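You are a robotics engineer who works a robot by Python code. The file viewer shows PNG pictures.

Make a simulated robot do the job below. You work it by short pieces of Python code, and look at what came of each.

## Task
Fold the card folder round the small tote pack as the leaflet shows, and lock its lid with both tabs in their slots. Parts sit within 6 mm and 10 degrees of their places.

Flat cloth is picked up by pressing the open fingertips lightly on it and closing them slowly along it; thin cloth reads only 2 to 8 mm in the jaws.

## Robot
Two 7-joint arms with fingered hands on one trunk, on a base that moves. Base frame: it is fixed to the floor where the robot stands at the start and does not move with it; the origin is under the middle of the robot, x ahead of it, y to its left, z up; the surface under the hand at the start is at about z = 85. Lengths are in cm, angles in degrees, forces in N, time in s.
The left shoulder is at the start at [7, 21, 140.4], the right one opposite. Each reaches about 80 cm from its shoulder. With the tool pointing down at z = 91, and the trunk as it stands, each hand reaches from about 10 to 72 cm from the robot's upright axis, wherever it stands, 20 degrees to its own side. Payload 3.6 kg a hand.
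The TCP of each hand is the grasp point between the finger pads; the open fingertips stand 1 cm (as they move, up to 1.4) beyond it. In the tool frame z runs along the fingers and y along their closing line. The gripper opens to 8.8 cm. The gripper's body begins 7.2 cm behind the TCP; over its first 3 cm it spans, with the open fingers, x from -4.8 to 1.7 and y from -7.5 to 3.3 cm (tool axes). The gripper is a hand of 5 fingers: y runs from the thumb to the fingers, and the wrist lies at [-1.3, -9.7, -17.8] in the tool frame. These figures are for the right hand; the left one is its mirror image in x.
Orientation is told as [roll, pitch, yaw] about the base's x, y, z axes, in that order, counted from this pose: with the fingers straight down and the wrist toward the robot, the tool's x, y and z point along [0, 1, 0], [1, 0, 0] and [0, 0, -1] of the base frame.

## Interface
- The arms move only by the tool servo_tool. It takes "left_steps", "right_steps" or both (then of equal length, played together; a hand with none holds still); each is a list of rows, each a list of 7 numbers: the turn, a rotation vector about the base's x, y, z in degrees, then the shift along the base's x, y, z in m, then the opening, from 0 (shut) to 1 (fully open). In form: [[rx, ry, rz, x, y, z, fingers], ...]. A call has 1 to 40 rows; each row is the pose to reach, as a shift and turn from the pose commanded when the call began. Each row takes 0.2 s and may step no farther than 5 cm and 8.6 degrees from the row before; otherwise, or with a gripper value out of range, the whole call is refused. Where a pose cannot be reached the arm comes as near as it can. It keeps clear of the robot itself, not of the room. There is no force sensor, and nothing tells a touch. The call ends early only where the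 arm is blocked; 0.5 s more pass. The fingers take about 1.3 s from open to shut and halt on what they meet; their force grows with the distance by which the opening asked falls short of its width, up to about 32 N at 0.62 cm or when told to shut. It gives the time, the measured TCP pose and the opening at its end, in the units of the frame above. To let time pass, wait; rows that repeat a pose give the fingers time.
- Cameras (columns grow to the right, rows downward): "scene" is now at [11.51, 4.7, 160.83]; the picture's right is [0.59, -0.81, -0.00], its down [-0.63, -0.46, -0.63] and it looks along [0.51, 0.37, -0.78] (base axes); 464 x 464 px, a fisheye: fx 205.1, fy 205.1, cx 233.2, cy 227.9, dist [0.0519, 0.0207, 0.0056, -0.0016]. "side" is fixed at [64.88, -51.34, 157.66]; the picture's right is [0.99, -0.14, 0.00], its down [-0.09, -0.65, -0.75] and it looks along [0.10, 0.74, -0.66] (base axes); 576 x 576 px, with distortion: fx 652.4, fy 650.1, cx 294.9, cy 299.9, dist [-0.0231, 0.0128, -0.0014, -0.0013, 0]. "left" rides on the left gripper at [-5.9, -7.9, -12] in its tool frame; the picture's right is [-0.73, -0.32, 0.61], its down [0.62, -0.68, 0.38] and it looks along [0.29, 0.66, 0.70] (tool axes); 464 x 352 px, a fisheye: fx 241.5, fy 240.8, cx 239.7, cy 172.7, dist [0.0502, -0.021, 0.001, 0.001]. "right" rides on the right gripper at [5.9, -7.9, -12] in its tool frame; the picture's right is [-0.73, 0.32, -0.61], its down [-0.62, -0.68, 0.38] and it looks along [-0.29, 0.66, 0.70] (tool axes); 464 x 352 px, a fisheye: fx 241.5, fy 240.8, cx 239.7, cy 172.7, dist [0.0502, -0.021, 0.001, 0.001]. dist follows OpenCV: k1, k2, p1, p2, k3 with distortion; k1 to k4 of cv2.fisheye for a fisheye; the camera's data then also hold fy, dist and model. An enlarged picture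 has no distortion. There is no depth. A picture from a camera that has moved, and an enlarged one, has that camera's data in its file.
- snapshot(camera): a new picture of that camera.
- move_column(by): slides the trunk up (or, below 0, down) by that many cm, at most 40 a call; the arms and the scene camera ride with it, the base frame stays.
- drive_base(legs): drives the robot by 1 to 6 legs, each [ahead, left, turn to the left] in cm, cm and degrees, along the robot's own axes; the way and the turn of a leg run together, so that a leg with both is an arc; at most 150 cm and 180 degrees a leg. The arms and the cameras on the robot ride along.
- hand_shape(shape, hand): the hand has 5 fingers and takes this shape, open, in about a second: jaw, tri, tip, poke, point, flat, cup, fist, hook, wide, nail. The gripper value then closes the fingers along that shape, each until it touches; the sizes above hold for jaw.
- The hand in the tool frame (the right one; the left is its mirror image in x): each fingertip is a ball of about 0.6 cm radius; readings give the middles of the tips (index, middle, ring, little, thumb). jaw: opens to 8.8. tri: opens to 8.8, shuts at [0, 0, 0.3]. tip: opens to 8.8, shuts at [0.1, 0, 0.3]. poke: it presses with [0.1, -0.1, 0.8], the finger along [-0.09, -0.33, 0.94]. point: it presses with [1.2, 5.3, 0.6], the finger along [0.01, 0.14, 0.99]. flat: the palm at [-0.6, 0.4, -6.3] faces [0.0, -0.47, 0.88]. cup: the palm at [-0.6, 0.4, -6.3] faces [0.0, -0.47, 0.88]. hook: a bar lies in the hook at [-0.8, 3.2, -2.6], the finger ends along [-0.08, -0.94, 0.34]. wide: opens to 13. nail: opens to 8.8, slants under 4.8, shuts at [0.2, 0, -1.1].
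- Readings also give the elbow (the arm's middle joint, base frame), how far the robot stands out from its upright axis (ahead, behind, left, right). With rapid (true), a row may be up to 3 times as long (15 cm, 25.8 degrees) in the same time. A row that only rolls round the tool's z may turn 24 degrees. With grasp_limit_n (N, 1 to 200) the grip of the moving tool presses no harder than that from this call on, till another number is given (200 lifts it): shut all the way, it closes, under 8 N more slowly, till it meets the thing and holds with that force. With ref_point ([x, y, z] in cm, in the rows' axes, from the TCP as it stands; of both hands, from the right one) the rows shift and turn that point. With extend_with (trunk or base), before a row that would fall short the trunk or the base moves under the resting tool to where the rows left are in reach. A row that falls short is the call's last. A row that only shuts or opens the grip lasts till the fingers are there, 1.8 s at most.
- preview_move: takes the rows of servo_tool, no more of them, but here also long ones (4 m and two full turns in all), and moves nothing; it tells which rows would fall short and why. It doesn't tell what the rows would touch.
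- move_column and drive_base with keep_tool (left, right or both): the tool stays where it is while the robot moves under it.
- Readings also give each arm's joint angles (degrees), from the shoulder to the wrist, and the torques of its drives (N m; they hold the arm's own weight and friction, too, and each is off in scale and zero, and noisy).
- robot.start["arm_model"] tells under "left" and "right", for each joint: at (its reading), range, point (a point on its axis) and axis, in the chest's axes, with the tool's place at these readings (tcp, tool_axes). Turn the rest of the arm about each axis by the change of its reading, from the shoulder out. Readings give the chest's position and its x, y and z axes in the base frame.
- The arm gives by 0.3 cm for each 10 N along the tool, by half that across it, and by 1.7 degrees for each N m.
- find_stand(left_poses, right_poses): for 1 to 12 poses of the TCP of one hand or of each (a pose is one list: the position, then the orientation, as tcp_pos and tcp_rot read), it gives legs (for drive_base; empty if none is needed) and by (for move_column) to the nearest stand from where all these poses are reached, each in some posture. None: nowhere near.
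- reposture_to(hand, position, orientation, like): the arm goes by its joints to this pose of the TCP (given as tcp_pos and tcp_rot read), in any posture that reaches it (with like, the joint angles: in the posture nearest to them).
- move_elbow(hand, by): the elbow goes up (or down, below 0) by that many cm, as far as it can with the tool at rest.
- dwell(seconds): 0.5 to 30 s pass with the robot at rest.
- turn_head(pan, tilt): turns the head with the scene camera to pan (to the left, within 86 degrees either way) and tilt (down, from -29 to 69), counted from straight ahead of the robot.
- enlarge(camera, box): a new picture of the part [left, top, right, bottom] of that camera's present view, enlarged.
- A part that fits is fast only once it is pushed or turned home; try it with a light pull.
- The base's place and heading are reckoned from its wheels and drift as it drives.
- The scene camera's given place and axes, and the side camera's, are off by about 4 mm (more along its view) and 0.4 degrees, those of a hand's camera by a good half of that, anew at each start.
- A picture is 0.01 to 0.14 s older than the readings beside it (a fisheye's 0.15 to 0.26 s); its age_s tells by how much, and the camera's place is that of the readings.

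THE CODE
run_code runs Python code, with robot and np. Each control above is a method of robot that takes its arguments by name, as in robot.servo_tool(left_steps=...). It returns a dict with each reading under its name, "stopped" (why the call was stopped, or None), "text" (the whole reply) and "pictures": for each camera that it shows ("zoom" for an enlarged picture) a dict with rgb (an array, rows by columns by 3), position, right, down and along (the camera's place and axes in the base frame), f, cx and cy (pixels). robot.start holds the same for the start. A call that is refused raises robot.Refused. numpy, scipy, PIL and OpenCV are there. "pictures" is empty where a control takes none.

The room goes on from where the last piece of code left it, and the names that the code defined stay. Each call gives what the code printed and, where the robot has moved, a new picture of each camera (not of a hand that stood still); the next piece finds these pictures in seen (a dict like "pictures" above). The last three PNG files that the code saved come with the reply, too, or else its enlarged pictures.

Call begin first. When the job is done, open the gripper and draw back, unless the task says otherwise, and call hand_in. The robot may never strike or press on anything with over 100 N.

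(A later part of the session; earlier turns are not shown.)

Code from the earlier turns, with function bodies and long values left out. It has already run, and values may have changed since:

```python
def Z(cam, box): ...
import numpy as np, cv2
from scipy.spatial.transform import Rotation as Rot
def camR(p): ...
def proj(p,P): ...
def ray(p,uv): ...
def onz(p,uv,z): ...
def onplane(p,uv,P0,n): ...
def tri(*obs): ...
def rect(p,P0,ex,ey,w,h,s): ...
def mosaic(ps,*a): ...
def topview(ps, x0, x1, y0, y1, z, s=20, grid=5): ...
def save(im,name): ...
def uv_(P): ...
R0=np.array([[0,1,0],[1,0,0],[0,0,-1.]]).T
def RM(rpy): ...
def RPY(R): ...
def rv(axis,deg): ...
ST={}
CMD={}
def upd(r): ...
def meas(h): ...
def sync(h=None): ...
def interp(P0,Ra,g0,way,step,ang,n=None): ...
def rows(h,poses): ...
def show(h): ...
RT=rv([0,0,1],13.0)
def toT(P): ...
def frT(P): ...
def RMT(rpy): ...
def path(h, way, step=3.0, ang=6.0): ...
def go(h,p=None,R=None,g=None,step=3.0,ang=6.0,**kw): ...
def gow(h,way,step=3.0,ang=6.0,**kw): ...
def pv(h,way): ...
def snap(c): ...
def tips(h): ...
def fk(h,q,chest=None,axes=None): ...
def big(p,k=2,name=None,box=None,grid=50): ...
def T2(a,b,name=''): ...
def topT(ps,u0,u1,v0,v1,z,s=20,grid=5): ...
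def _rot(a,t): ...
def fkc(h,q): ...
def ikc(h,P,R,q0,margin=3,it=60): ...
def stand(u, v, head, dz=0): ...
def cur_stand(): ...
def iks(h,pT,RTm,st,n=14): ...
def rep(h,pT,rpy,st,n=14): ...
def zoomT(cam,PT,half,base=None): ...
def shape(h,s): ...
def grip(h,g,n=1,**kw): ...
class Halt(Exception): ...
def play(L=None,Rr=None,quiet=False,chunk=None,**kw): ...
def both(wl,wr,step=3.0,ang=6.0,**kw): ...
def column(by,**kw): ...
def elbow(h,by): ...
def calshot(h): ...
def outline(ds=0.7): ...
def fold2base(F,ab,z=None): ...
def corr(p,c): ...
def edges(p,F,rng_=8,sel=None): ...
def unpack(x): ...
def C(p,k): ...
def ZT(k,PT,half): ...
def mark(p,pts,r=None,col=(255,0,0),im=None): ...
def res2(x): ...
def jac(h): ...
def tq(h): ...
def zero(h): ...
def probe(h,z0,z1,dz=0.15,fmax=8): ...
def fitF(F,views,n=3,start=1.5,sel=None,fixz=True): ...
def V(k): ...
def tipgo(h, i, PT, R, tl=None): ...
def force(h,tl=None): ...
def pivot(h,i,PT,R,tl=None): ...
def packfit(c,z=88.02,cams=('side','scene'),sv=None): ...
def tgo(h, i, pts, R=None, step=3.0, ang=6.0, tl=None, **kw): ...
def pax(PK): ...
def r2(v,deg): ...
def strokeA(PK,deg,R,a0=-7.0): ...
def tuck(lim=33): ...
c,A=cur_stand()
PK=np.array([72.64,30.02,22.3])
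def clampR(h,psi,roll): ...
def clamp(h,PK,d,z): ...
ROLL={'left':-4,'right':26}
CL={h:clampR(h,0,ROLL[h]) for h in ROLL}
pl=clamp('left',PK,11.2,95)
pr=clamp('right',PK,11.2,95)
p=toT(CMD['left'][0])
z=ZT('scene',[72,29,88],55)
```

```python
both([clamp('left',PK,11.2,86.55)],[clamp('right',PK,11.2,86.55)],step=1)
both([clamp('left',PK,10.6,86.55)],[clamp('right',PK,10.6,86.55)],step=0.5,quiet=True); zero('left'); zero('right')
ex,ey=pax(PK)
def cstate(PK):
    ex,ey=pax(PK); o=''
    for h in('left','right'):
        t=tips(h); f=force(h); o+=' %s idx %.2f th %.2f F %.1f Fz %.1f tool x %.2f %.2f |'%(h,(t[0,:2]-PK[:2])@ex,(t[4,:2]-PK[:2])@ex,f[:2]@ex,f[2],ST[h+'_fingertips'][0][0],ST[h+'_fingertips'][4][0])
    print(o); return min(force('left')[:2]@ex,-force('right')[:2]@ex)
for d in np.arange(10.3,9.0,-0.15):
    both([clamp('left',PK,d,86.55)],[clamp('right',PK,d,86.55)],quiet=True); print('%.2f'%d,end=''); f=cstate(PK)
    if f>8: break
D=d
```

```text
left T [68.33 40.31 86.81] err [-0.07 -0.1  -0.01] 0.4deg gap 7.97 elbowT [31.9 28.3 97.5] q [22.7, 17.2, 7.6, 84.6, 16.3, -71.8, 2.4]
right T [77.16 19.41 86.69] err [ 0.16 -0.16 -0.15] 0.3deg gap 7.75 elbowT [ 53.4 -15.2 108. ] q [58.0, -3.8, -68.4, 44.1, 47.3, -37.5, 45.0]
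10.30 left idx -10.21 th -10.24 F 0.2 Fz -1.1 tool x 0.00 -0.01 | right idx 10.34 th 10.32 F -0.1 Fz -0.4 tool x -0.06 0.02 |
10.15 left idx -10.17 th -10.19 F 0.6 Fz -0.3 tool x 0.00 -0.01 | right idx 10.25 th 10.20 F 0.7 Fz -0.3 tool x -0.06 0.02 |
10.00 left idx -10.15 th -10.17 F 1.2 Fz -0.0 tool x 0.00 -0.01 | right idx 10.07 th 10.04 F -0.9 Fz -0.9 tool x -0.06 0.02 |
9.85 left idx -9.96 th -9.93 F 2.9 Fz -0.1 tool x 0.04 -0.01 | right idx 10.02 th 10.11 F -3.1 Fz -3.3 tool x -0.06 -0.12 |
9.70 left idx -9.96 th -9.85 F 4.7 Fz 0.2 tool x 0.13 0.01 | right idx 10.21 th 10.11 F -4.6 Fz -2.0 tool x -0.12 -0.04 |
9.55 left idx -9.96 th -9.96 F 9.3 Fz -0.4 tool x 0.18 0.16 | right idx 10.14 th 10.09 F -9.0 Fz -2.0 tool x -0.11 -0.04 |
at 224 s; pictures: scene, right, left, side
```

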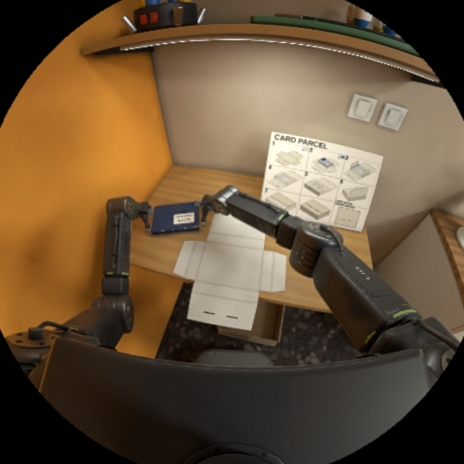

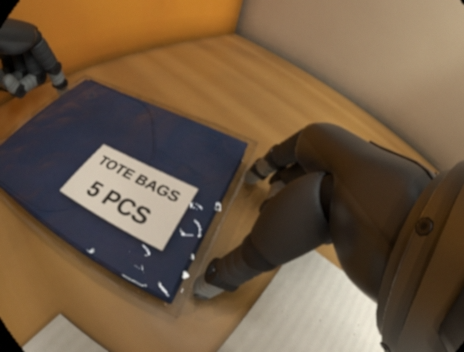

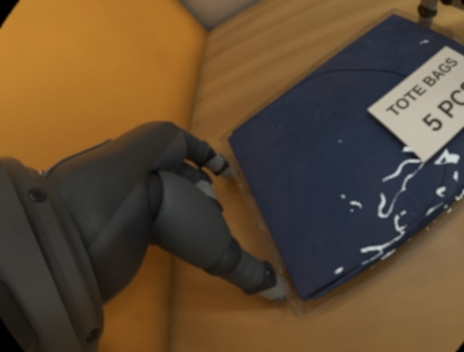

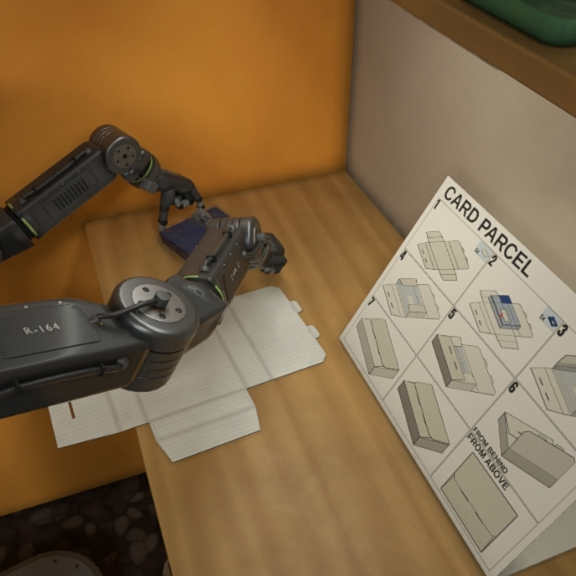

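```python
D=9.38
both([clamp('left',PK,D,86.55)],[clamp('right',PK,D,86.55)],quiet=True); cstate(PK)
both([clamp('left',PK,D,88.3)],[clamp('right',PK,D,88.3)],step=0.35); cstate(PK)
z=ZT('scene',[72,29,88],55); save(z['rgb'],'a.png')
print(packfit(PK[:2],z=88.02+1.75,cams=('scene',)))
```

```text
left idx -9.81 th -9.83 F 13.8 Fz -0.1 tool x 0.06 0.09 | right idx 10.22 th 10.09 F -13.8 Fz -3.4 tool x -0.17 -0.04 |
left T [69.03 39.13 88.52] err [-0.05  0.41 -0.05] 0.4deg gap 7.03 elbowT [32.4 27.8 97.6] q [24.0, 16.2, 6.5, 87.0, 14.4, -74.8, 4.5]
right T [76.69 20.62 88.35] err [ 0.38 -0.64 -0.24] 0.6deg gap 7.45 elbowT [ 55.  -15.1 110.8] q [65.5, -3.3, -83.8, 45.6, 54.6, -35.1, 56.2]
 left idx -9.80 th -9.83 F 16.3 Fz 0.4 tool x 0.02 0.05 | right idx 10.13 th 10.24 F -15.4 Fz 1.2 tool x -0.02 -0.13 |
scene label 7.50x4.45 centre [72.42 29.84] psi 22.0
[72.42286783 29.83673501 21.99113464]
at 227 s; pictures: scene, right, left, side, a.png
```

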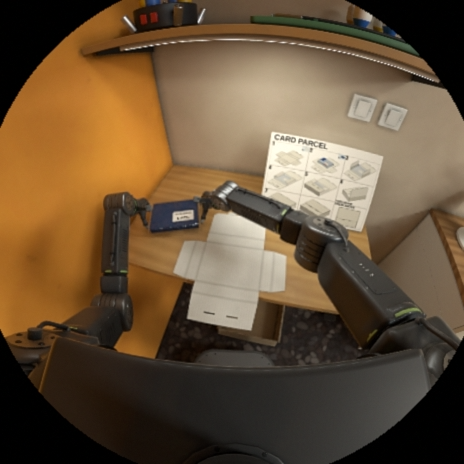

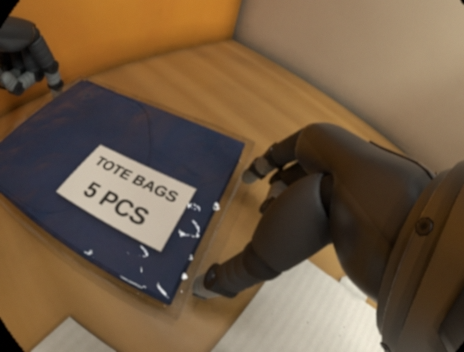

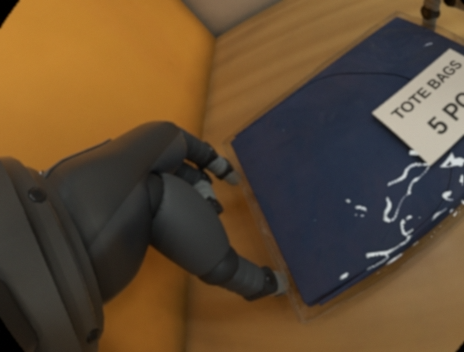

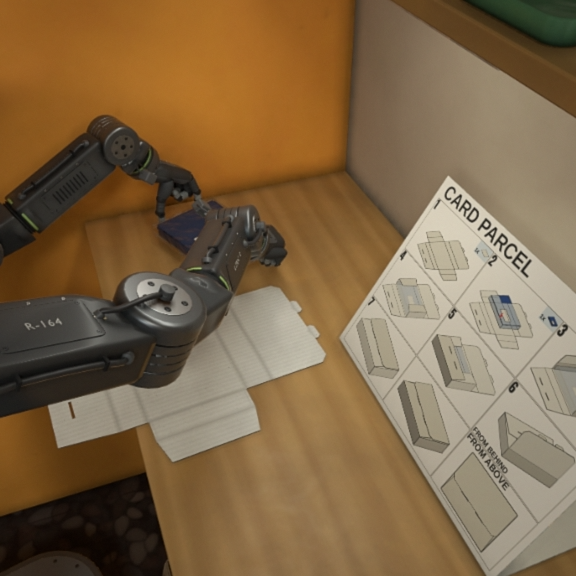

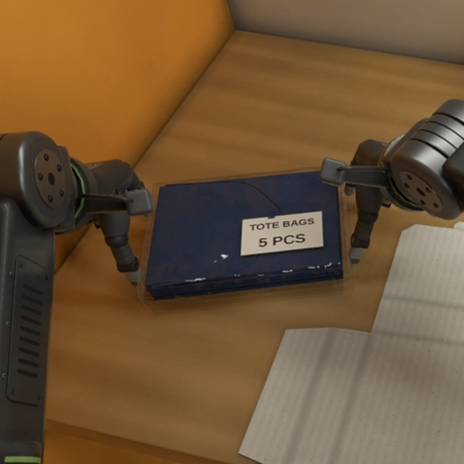

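```python
AUTO=False
def carry(pk,z,step=0.9,n=3):
    global PKc,Zc
    wl=[];wr=[]
    for s in np.linspace(0,1,n+1)[1:]:
        q=PKc+(np.array(pk)-PKc)*s; zz=Zc+(z-Zc)*s; wl.append(clamp('left',q,D,zz)); wr.append(clamp('right',q,D,zz))
    both(wl,wr,step=step,ang=1.5); PKc=np.array(pk,float); Zc=z; cstate(PKc)
PKc=PK.copy(); Zc=88.3; D=9.45
carry([69.5,24,18],88.0)
column(4); Zc+=4
carry([66,18,14],88.3)
print(ST['left_fingertips'],ST['right_fingertips'])
```

```text
left T [66.57 33.54 88.26] err [-0.02  0.53 -0.01] 0.6deg gap 7.09 elbowT [29.4 25.5 95.6] q [16.6, 13.3, 4.0, 99.0, 13.0, -78.0, 6.2]
right T [72.75 14.35 88.23] err [ 0.22 -0.56 -0.06] 0.9deg gap 7.07 elbowT [ 55.8 -24.  109.3] q [61.5, 13.6, -84.4, 76.5, 36.0, -45.2, 79.4]
 left idx -9.99 th -9.99 F 15.3 Fz -0.7 tool x 0.01 0.06 | right idx 10.10 th 10.26 F -12.7 Fz 3.3 tool x -0.03 -0.19 |
chest [18.71, -1.7, 127.3] None
left T [66.46 33.5  92.16] err [-0.13  0.48 -0.11] 0.6deg gap 6.98 elbowT [29.6 25.5 99.7] q [16.6, 13.3, 4.1, 99.1, 13.0, -78.2, 6.1]
right T [72.83 14.53 92.18] err [ 0.3  -0.39 -0.11] 0.8deg gap 7.0 elbowT [ 55.8 -24.1 113. ] q [61.6, 13.6, -84.5, 76.5, 36.2, -45.2, 79.3]
left T [63.66 27.55 88.55] err [-0.07  0.35 -0.02] 0.6deg gap 6.89 elbowT [25.2 24.  98.2] q [7.7, 12.9, -2.4, 105.3, 11.7, -74.0, 10.2]
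right T [68.36  8.01 88.45] err [-0.02 -0.72 -0.14] 0.8deg gap 6.91 elbowT [ 53.3 -30.6 109.8] q [52.8, 24.8, -84.1, 92.4, 22.0, -49.3, 90.7]
 left idx -9.76 th -9.95 F 13.7 Fz -0.7 tool x -0.09 0.17 | right idx 10.12 th 10.09 F -10.5 Fz 3.8 tool x -0.01 0.08 |
[[-0.09, 3.77, 0.34], [0.66, -0.3, -3.91], [2.13, -0.65, -4.59], [3.1, -0.65, -5.2], [0.17, -4.29, 0.04]] [[-0.01, 3.81, 0.48], [-0.77, -0.28, -3.94], [-2.16, -0.57, -4.55], [-3.03, -0.7, -5.24], [0.08, -4.38, 0.11]]
at 237 s; pictures: scene, right, left, side
```

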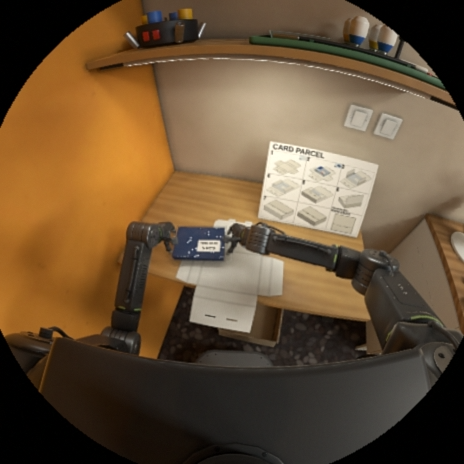

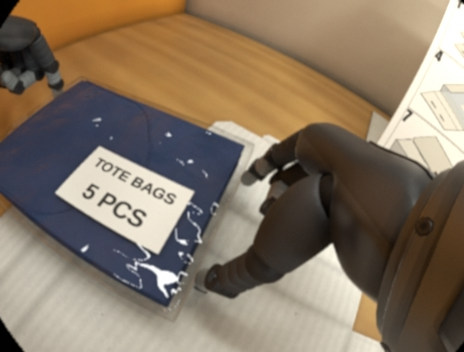

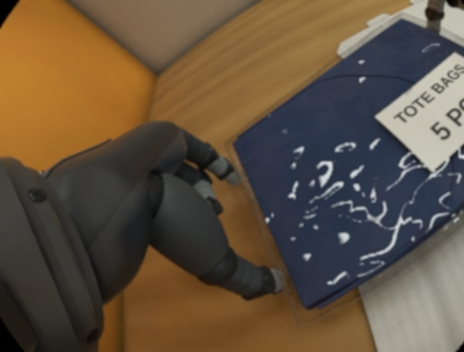

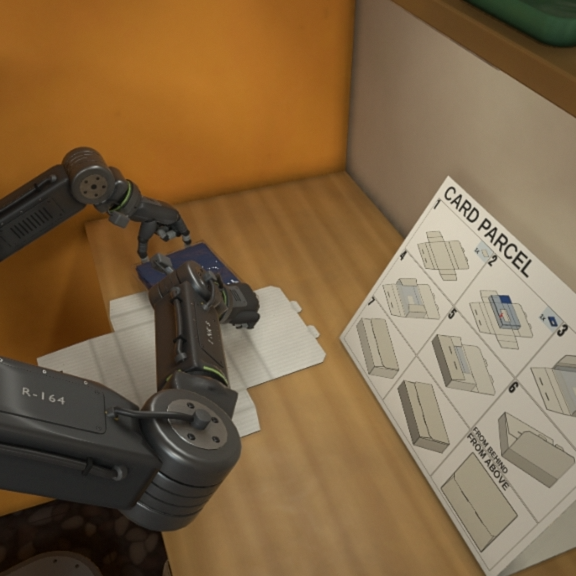

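```python
column(4); Zc+=4
carry([62.5,11.5,9],88.3)
column(4); Zc+=4
carry([59.5,5.6,4],88.0)
carry([59.5,5.6,4],87.3,step=0.3,n=1)
z=ZT('scene',[59.5,5.5,86],62); save(topT([z],42,78,-16,27,85.2,s=26),'a.png')
F1=fitF([59.41,5.48,3.96,85.2,1],[V('side'),z,V('scene')],start=1.0)
print(packfit(PKc[:2],z=88.02+0.75,sv='b.png'))
```

```text
chest [18.61, -1.77, 130.98] None
left T [63.71 27.54 92.47] err [-0.02  0.35 -0.1 ] 0.6deg gap 6.97 elbowT [ 25.1  24.1 101.8] q [7.7, 13.1, -2.6, 105.4, 11.8, -74.1, 10.4]
right T [68.42  8.09 92.39] err [ 0.03 -0.64 -0.2 ] 1.0deg gap 6.94 elbowT [ 53.6 -30.7 113.9] q [53.1, 24.8, -84.2, 92.6, 22.4, -49.5, 90.7]
left T [61.   21.23 88.52] err [-0.03  0.37 -0.05] 0.5deg gap 6.86 elbowT [ 21.6  23.  101.4] q [0.4, 12.8, -10.7, 107.7, 8.6, -67.4, 13.7]
right T [64.07  1.39 88.38] err [-0.01 -0.66 -0.21] 0.6deg gap 7.2 elbowT [ 49.3 -36.2 111.9] q [42.6, 35.1, -83.7, 103.4, 8.6, -50.8, 100.2]
 left idx -9.94 th -9.98 F 13.3 Fz -0.5 tool x 0.09 0.17 | right idx 10.03 th 10.09 F -7.5 Fz 5.2 tool x 0.03 0.01 |
chest [18.55, -1.76, 135.09] None
left T [61.07 21.17 92.63] err [0.03 0.31 0.06] 0.5deg gap 7.0 elbowT [ 21.7  23.1 105.1] q [0.5, 13.0, -10.8, 108.0, 8.6, -67.7, 14.0]
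right T [64.03  1.55 92.44] err [-0.04 -0.51 -0.15] 0.6deg gap 6.97 elbowT [ 49.7 -36.3 115.7] q [42.6, 35.1, -83.4, 103.7, 9.0, -51.0, 99.8]
left T [58.92 15.53 88.21] err [ 0.07  0.48 -0.06] 0.5deg gap 6.82 elbowT [ 19.6  21.6 105. ] q [-3.6, 12.4, -19.3, 105.1, 3.8, -59.8, 17.2]
right T [60.15 -4.57 88.17] err [-0.09 -0.62 -0.12] 0.5deg gap 7.05 elbowT [ 45.2 -40.7 114.5] q [31.5, 42.3, -82.7, 107.1, -5.2, -49.4, 109.4]
 left idx -9.88 th -10.05 F 12.7 Fz -0.0 tool x -0.08 0.15 | right idx 10.02 th 10.09 F -2.5 Fz 9.0 tool x 0.02 0.00 |
left T [58.93 15.36 87.61] err [0.08 0.3  0.04] 0.6deg gap 7.02 elbowT [ 19.6  21.6 105. ] q [-3.6, 12.3, -19.3, 103.7, 3.7, -58.4, 17.2]
right T [60.03 -4.57 87.44] err [-0.21 -0.62 -0.15] 0.5deg gap 7.0 elbowT [ 45.1 -40.3 114.1] q [30.9, 41.8, -82.6, 106.0, -6.0, -48.8, 109.7]
 left idx -9.80 th -9.88 F 11.4 Fz -1.4 tool x 0.03 0.15 | right idx 10.02 th 10.08 F -2.0 Fz 7.7 tool x 0.05 0.00 |
folder [59.41  5.49  3.93] res 0.040 339
side label 7.01x4.17 centre [55.39 18.96] psi 81.3
scene label 6.22x1.83 centre [56.87 -2.72] psi 87.1
None
at 253 s; pictures: scene, right, left, side, a.png, b.png
```

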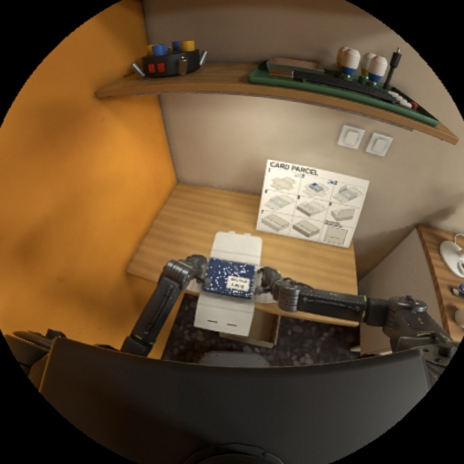

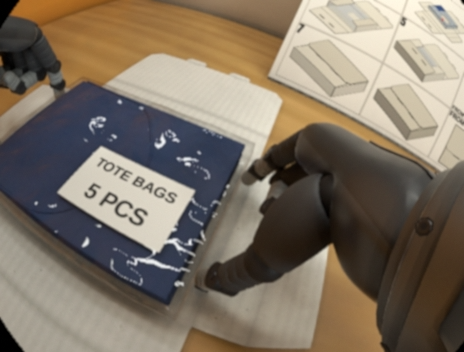

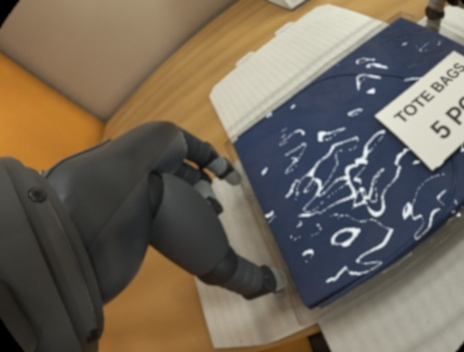

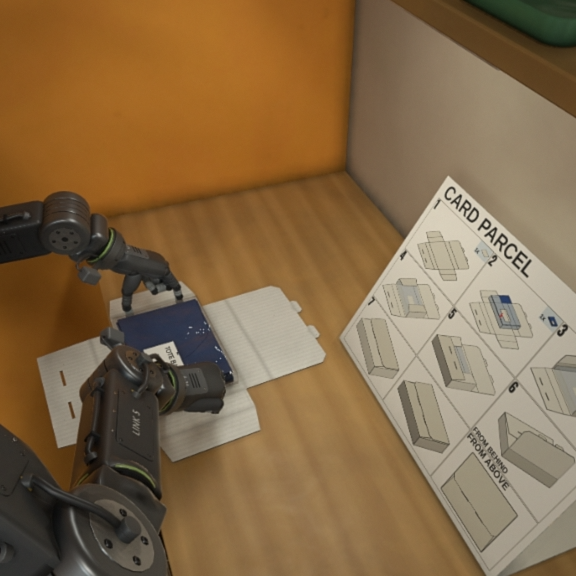

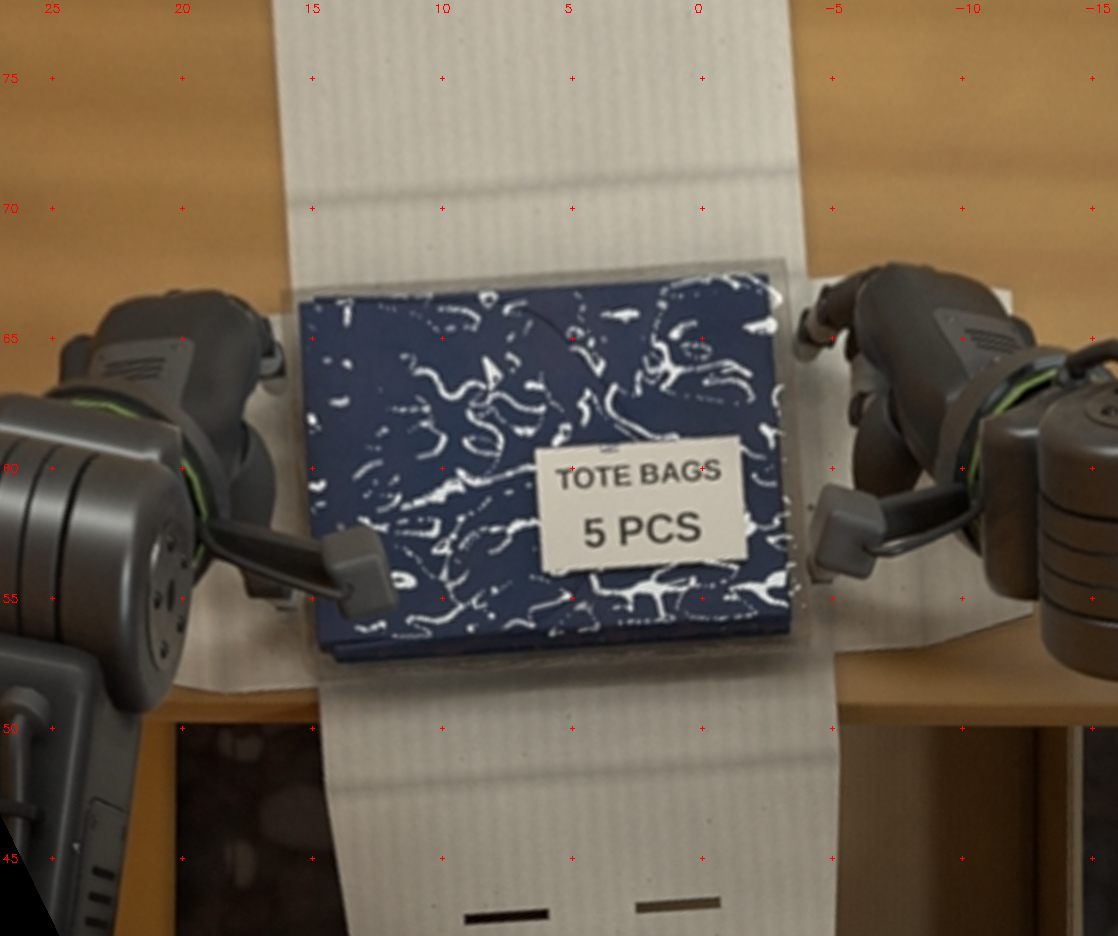

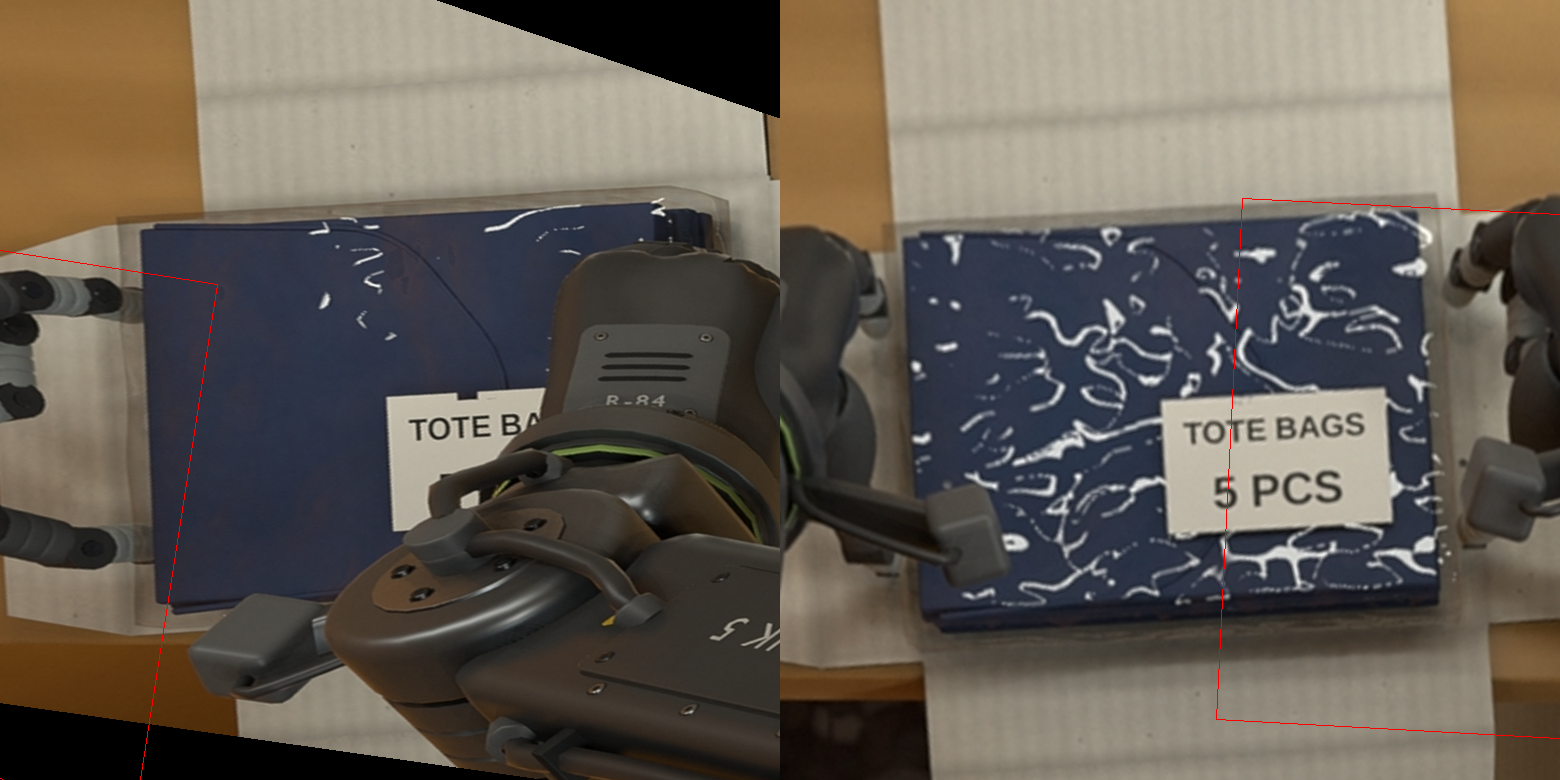

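```python
carry([59.92,5.4,4.1],87.2,step=0.3,n=1)
carry([59.92,5.4,4.1],86.6,step=0.2,n=1)
def lookpack(F,cams=('scene','side'),z=88.17,name='a.png',s=36,ext=12):
    ims=[]
    for k in cams:
        zz=ZT(k,[F[0],F[1],86.5],80 if k=='side' else 45)
        a=np.array([np.cos(np.radians(F[2])),np.sin(np.radians(F[2])),0]); b=np.array([-a[1],a[0],0]); o=np.array([F[0],F[1],z])
        im,_=rect(zz,frT(o+ext*a+ext*b),frT(-b),frT(-a),2*ext,2*ext,s); im=np.ascontiguousarray(im)
        def px(p): return (int(round((ext-p[1])*s*16)),int(round((ext-p[0])*s*16)))
        for (ca,cb,ha,hb,col) in ((0,0,6.9,9.4,(255,0,0)),(-2.1,-3.53,2.27,3.76,(0,255,0))):
            cv2.polylines(im,[np.array([px((ca+i*ha,cb+j*hb)) for i,j in((1,1),(1,-1),(-1,-1),(-1,1))],np.int32)],True,col,1,cv2.LINE_AA,4)
        ims.append(im)
    save(np.hstack(ims),name)
F1=fitF(F1,[V('side'),V('scene'),ZT('scene',[59.5,5.5,86],62)],start=1.0)
lookpack(F1)
```

```text
left T [59.23 15.22 87.46] err [-0.03  0.37 -0.01] 0.5deg gap 6.82 elbowT [ 19.9  21.5 105.1] q [-3.0, 11.7, -19.6, 102.8, 3.3, -58.2, 17.2]
right T [60.52 -4.82 87.53] err [-0.16 -0.67  0.04] 0.6deg gap 7.03 elbowT [ 45.4 -40.1 114.8] q [31.2, 41.9, -82.4, 105.3, -5.4, -47.8, 109.4]
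 left idx -9.83 th -9.95 F 12.4 Fz -0.6 tool x -0.01 0.15 | right idx 10.08 th 10.25 F -1.5 Fz 9.4 tool x 0.03 -0.16 |
left T [59.36 15.28 87.27] err [0.1  0.43 0.4 ] 0.8deg gap 6.84 elbowT [ 19.9  21.5 105.1] q [-3.1, 11.7, -19.6, 102.0, 3.3, -57.2, 17.3]
right T [60.5  -4.92 86.95] err [-0.17 -0.77  0.06] 0.6deg gap 7.04 elbowT [ 44.7 -40.2 114.1] q [30.6, 41.5, -82.1, 104.0, -6.3, -46.9, 109.8]
 left idx -9.89 th -10.00 F 11.7 Fz -4.7 tool x -0.01 0.15 | right idx 10.12 th 10.17 F -2.8 Fz 3.6 tool x 0.08 0.02 |
folder [59.41  5.5   3.94] res 0.040 347
at 259 s; pictures: scene, right, left, side, a.png
```

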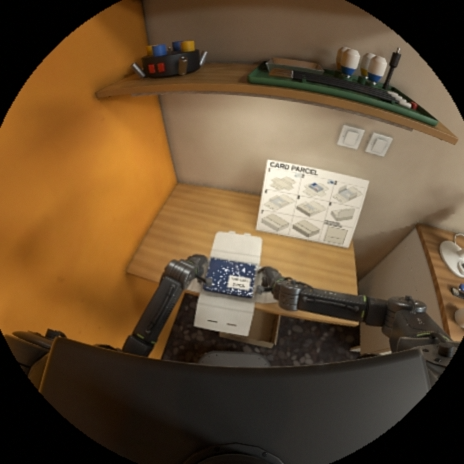

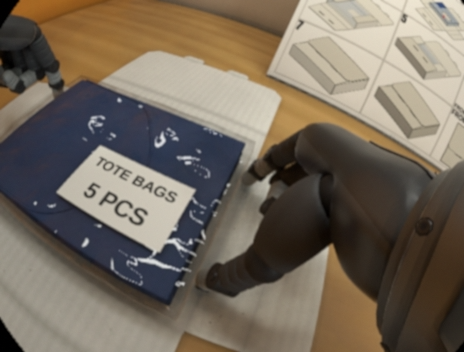

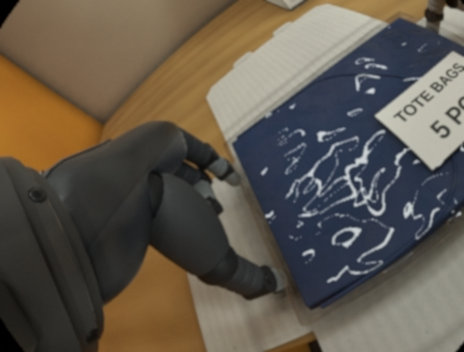

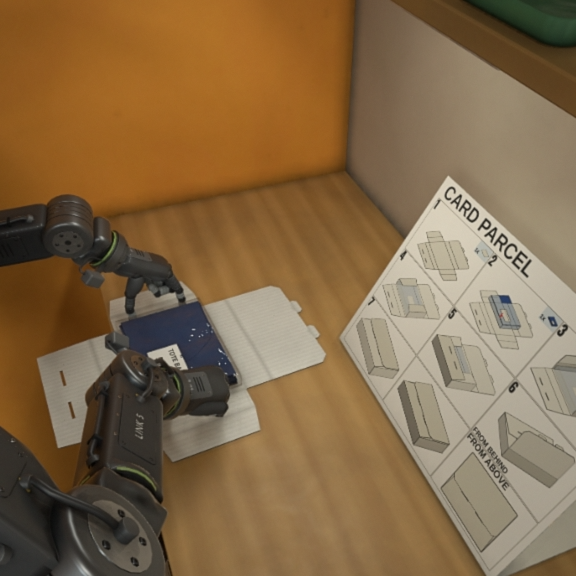

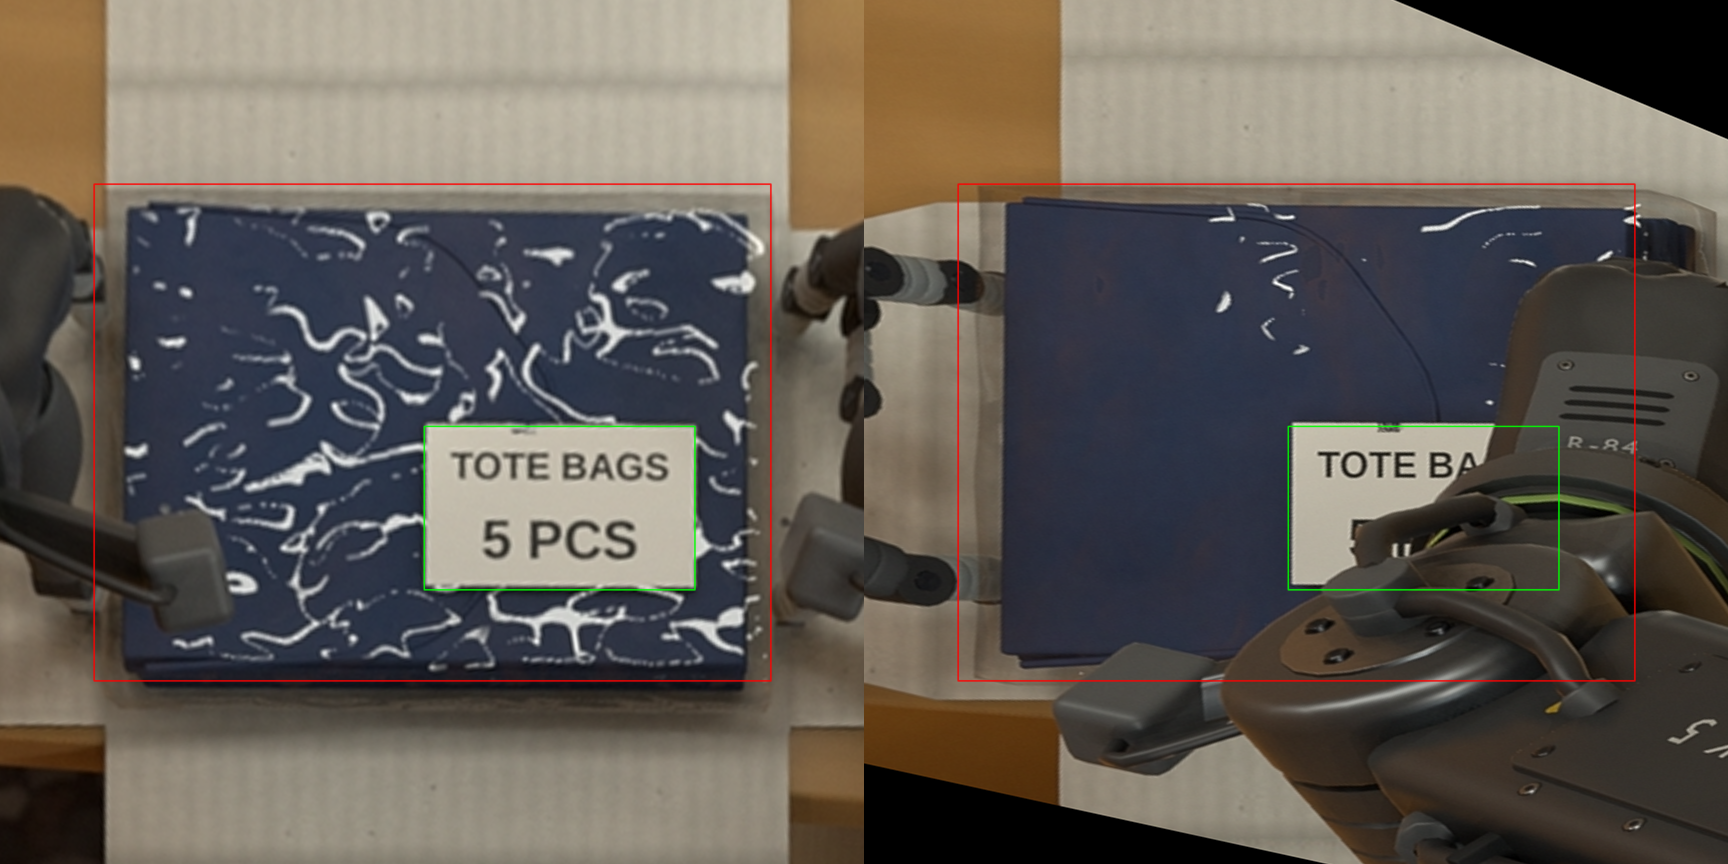

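```python
both([clamp('left',PKc,9.9,86.85),clamp('left',PKc,11,86.9)],[clamp('right',PKc,9.9,86.75),clamp('right',PKc,11,86.9)],step=0.3)
both([clamp('left',PKc,12,92)],[clamp('right',PKc,12,92)],step=1.5)
AUTO=True
column(ST['trunk travel left (down, up)'][1]); sync()
both([([56,26,96],RMT([0,-20,0]),None)],[([56,-20,96],RMT([0,-20,0]),None)])
F1=fitF(F1,[V('side'),V('scene'),ZT('scene',[59.5,5.5,86],62)],start=1.0)
lookpack(F1)
```

```text
left T [58.98 16.4  87.09] err [-0.17  0.01 -0.08] 0.2deg gap 7.92 elbowT [ 20.   22.3 105.2] q [-3.0, 13.6, -18.8, 102.2, 6.1, -57.2, 16.1]
right T [60.74 -5.87 87.12] err [-0.05 -0.18 -0.07] 0.1deg gap 7.66 elbowT [ 44.6 -41.3 114.5] q [30.3, 43.5, -81.8, 104.9, -5.9, -45.2, 109.4]
left T [58.88 17.51 92.21] err [-0.2   0.12 -0.06] 0.2deg gap 7.92 elbowT [ 20.3  23.7 105.5] q [-2.2, 15.8, -17.0, 111.6, 8.9, -66.8, 16.1]
right T [60.62 -6.71 91.99] err [-0.24 -0.02 -0.3 ] 0.2deg gap 7.66 elbowT [ 45.4 -43.4 117.1] q [34.0, 49.1, -81.4, 115.3, 0.1, -50.4, 106.7]
chest [18.58, -1.88, 140.32] None
left T [58.94 17.53 97.33] err [-0.13  0.14 -0.04] 0.2deg gap 7.92 elbowT [ 20.1  24.  110.5] q [-2.2, 16.1, -17.2, 111.5, 9.0, -66.6, 16.4]
right T [60.72 -6.76 97.21] err [-0.15 -0.07 -0.18] 0.2deg gap 7.66 elbowT [ 45.7 -43.3 122.4] q [34.6, 49.1, -82.3, 115.2, -0.1, -50.3, 107.4]
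left T [55.86 26.08 96.01] err [-0.14  0.08  0.01] 0.4deg gap 7.92 elbowT [ 11.7  29.1 113.8] q [-17.6, 28.9, -8.9, 110.5, 15.3, -30.4, 10.6]
right T [ 55.76 -19.99  96.28] err [-0.24  0.01  0.28] 0.4deg gap 7.66 elbowT [ 39.4 -47.9 122.4] q [17.8, 57.5, -85.0, 124.0, -35.3, -78.4, 107.6]
folder [59.42  5.48  3.97] res 0.047 465
at 268 s; pictures: scene, right, left, side, a.png
```

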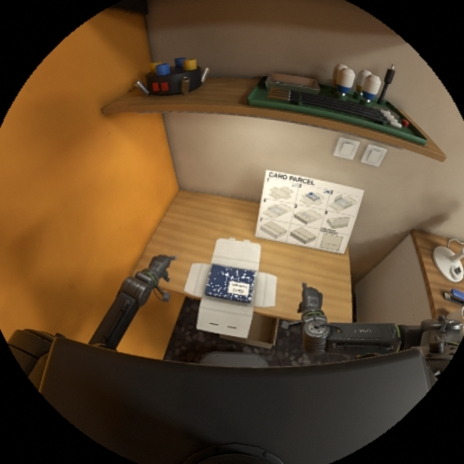

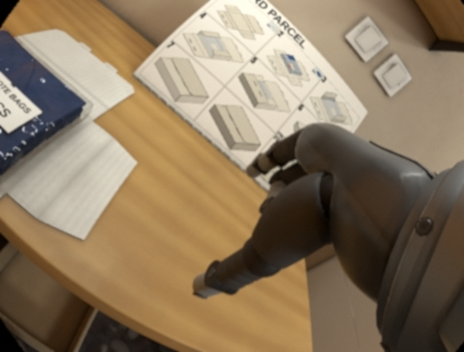

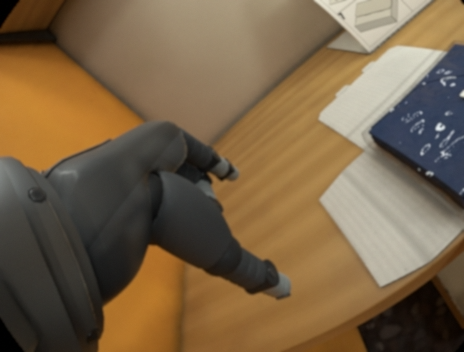

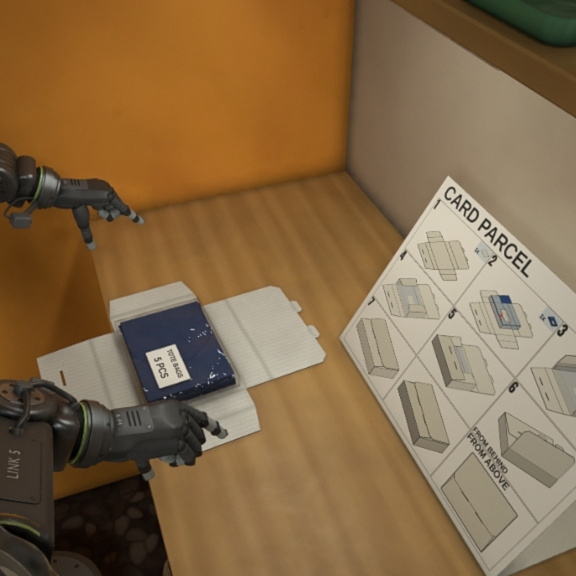

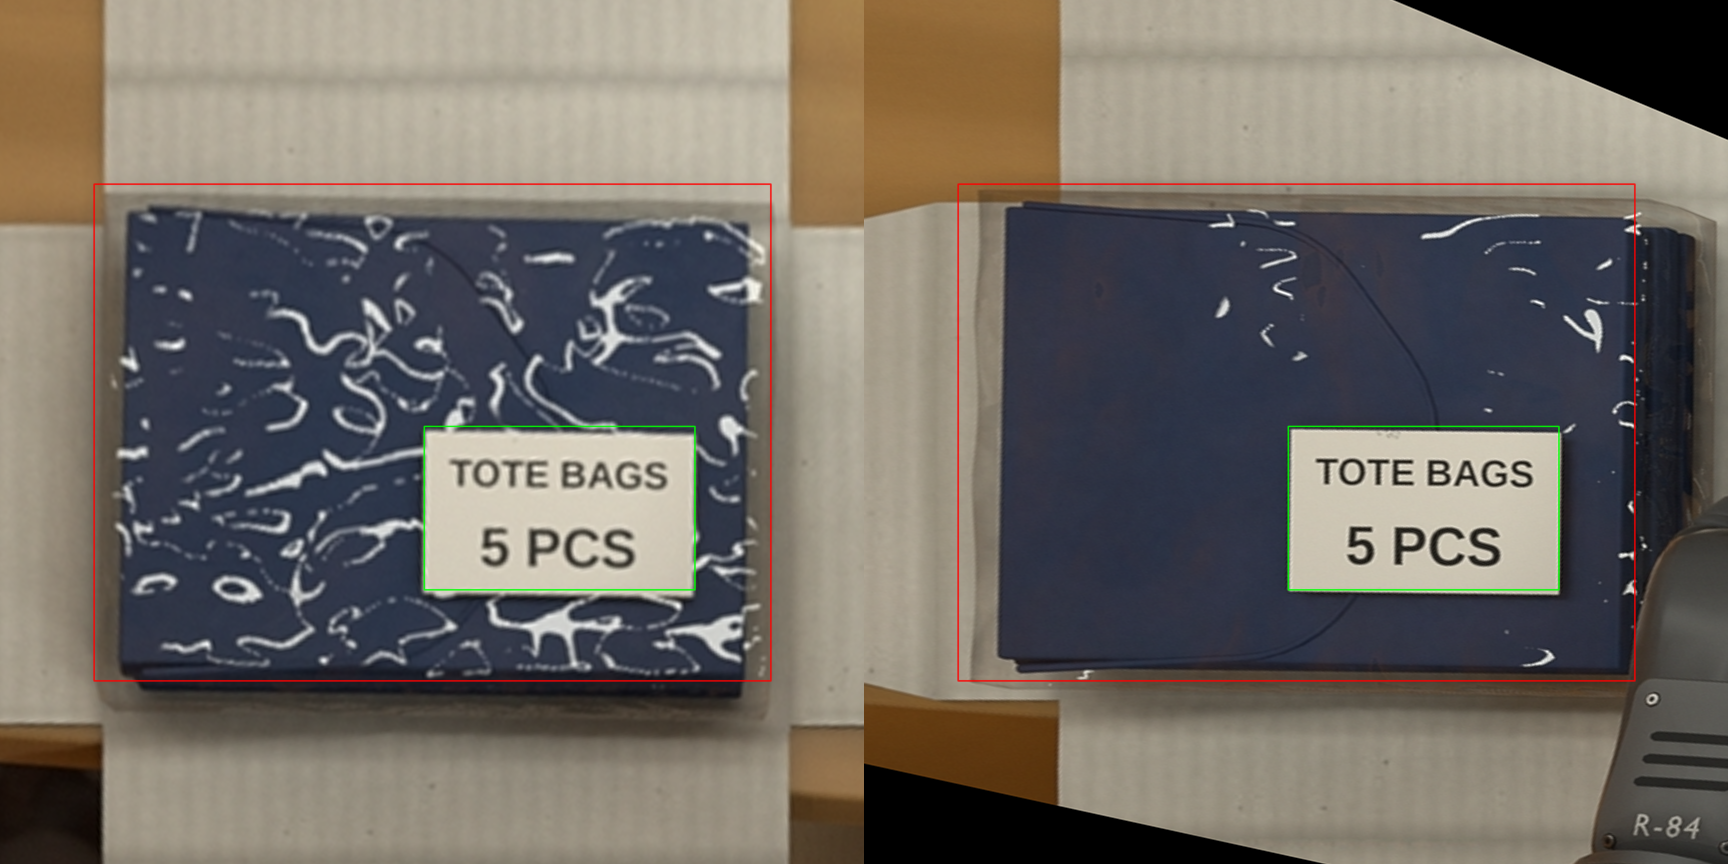

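```python
def FP(a,b,z,F=None):
    F=F1 if F is None else F; return np.r_[F[:2]+r2([a,b],F[2]),z]
shape('right','nail'); grip('right',0.42); print(ST['right_fingertips'])
R=RT@rv([0,0,1],90+F1[2])@RM([0,-6,0])
st=cur_stand(); rep('right',tipgo('right',4,FP(2,-19.5,86),R),RT.T@R,st,6)
tgo('right',4,[(FP(2,-20,93),RT@rv([0,0,1],45)@RM([0,-6,0])),(FP(2,-19.8,89),R),FP(2,-19.8,87)])
print(tips('right').round(2))
p=toT(CMD['right'][0]); probe('right',p[2]-0.6,p[2]-1.8,dz=0.1,fmax=2.5)
z=ZT('side',FP(2,-19,86),48); save(z['rgb'],'a.png')
z=ZT('right',FP(2,-18.5,85.5),45); save(z['rgb'],'b.png')
```

```text
[[0.13, 2.05, -1.17], [-0.78, -0.3, -3.99], [-2.12, -0.56, -4.73], [-3.0, -0.75, -5.33], [0.15, -2.29, -1.2]]
right [ 62.7 -11.4  85. ] [ 0. -6. 94.] 6 elbow [ 42. -36. 115.] [ 53. -13. 127.] q [ 20.  30. -44.  67.  86. -53. -84.] [  68.  -16.  141.   67.  -63.  -69. -162.]
right T [ 62.77 -11.64  86.13] err [0.   0.09 0.08] 0.1deg gap 3.8 elbowT [ 54.9 -35.4 128. ] q [65.8, 33.4, -131.7, 70.8, 7.0, 22.3, 49.3]
[[ 62.46  -9.42  87.53]
 [ 63.5  -12.35  89.98]
 [ 64.94 -12.46  90.68]
 [ 65.92 -12.6   91.18]
 [ 62.97 -14.26  87.09]]
85.35 meas 85.37 tips z [86.77 89.22 89.92 90.42 86.33] F [-0.3 -0.7  0.9]
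85.25 meas 85.39 tips z [86.79 89.24 89.94 90.44 86.35] F [-0.  -0.2 -0.1]
85.15 meas 85.32 tips z [86.72 89.17 89.87 90.37 86.28] F [-0.8 -1.3  1.7]
85.05 meas 85.11 tips z [86.51 88.96 89.66 90.16 86.07] F [-0.1 -0.4  0.5]
84.95 meas 85.05 tips z [86.45 88.9  89.6  90.1  86.01] F [-0.7 -1.1  1.3]
84.85 meas 84.90 tips z [86.3  88.75 89.45 89.95 85.86] F [-0.1 -0.2  0. ]
84.75 meas 84.83 tips z [86.23 88.68 89.38 89.88 85.79] F [-0.4 -0.6  0.8]
84.65 meas 84.68 tips z [86.08 88.53 89.23 89.73 85.57] F [-0.6 -0.6 -1.3]
84.55 meas 84.69 tips z [86.09 88.54 89.24 89.74 85.69] F [-1.3 -1.7 -2.6]
at 280 s; pictures: scene, right, side, a.png, b.png
```

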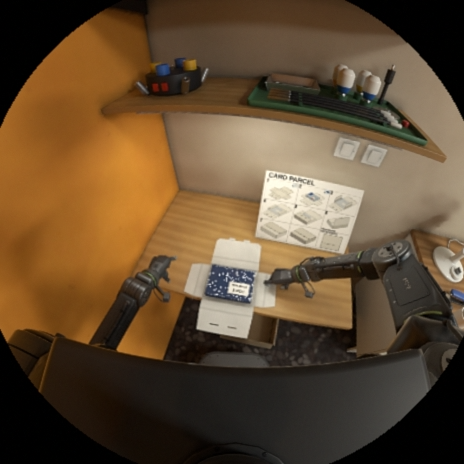

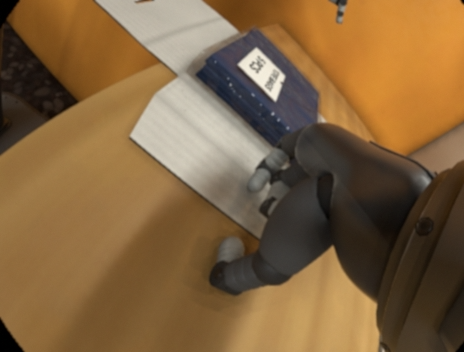

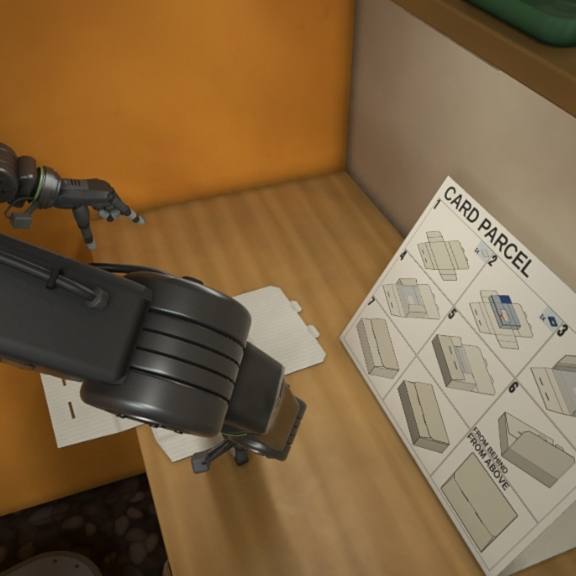

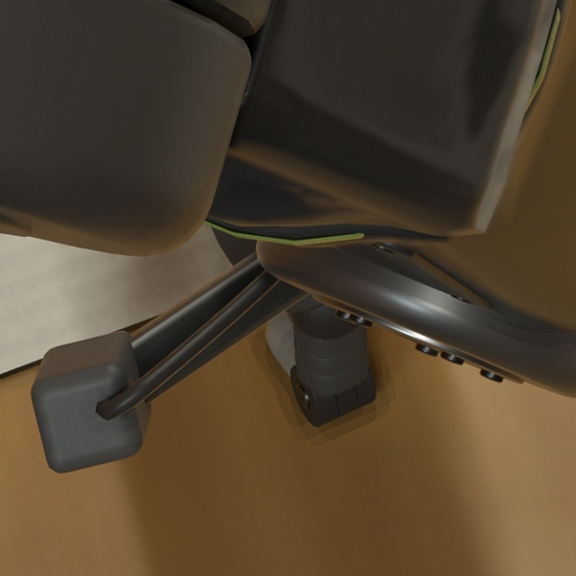

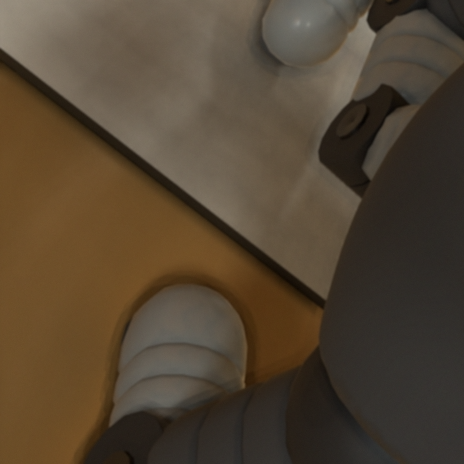

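```python
p=toT(CMD['right'][0]); d=np.r_[r2([0,1],F1[2]),0]; ims=[]
for s in (1.0,1.6,2.2,2.8):
    go('right',p+d*s,step=0.3,quiet=True); print(s,force('right'),tips('right')[[0,4]].round(2).tolist())
    z=Z('right',[190,170,300,280]); ims.append(z['rgb'])
save(np.vstack([np.hstack(ims[:2]),np.hstack(ims[2:])]),'a.png')
F2=fitF(F1,[V('scene'),ZT('scene',[59.5,5.5,86],62)],start=1.5)
```

```text
1.0 [-0.2  1.3 -4.2] [[62.36, -8.66, 86.19], [62.78, -13.62, 85.66]]
1.6 [-0.4  1.7 -3.7] [[62.24, -8.17, 85.99], [62.72, -13.06, 85.55]]
2.2 [-0.9  2.  -3.1] [[62.34, -7.35, 86.14], [62.69, -12.19, 85.56]]
2.8 [-1.1  2.1 -3.4] [[62.17, -7.0, 86.05], [62.58, -11.81, 85.67]]
folder [59.22  6.43  3.93] res 0.036 317
at 284 s; pictures: scene, right, side, a.png
```

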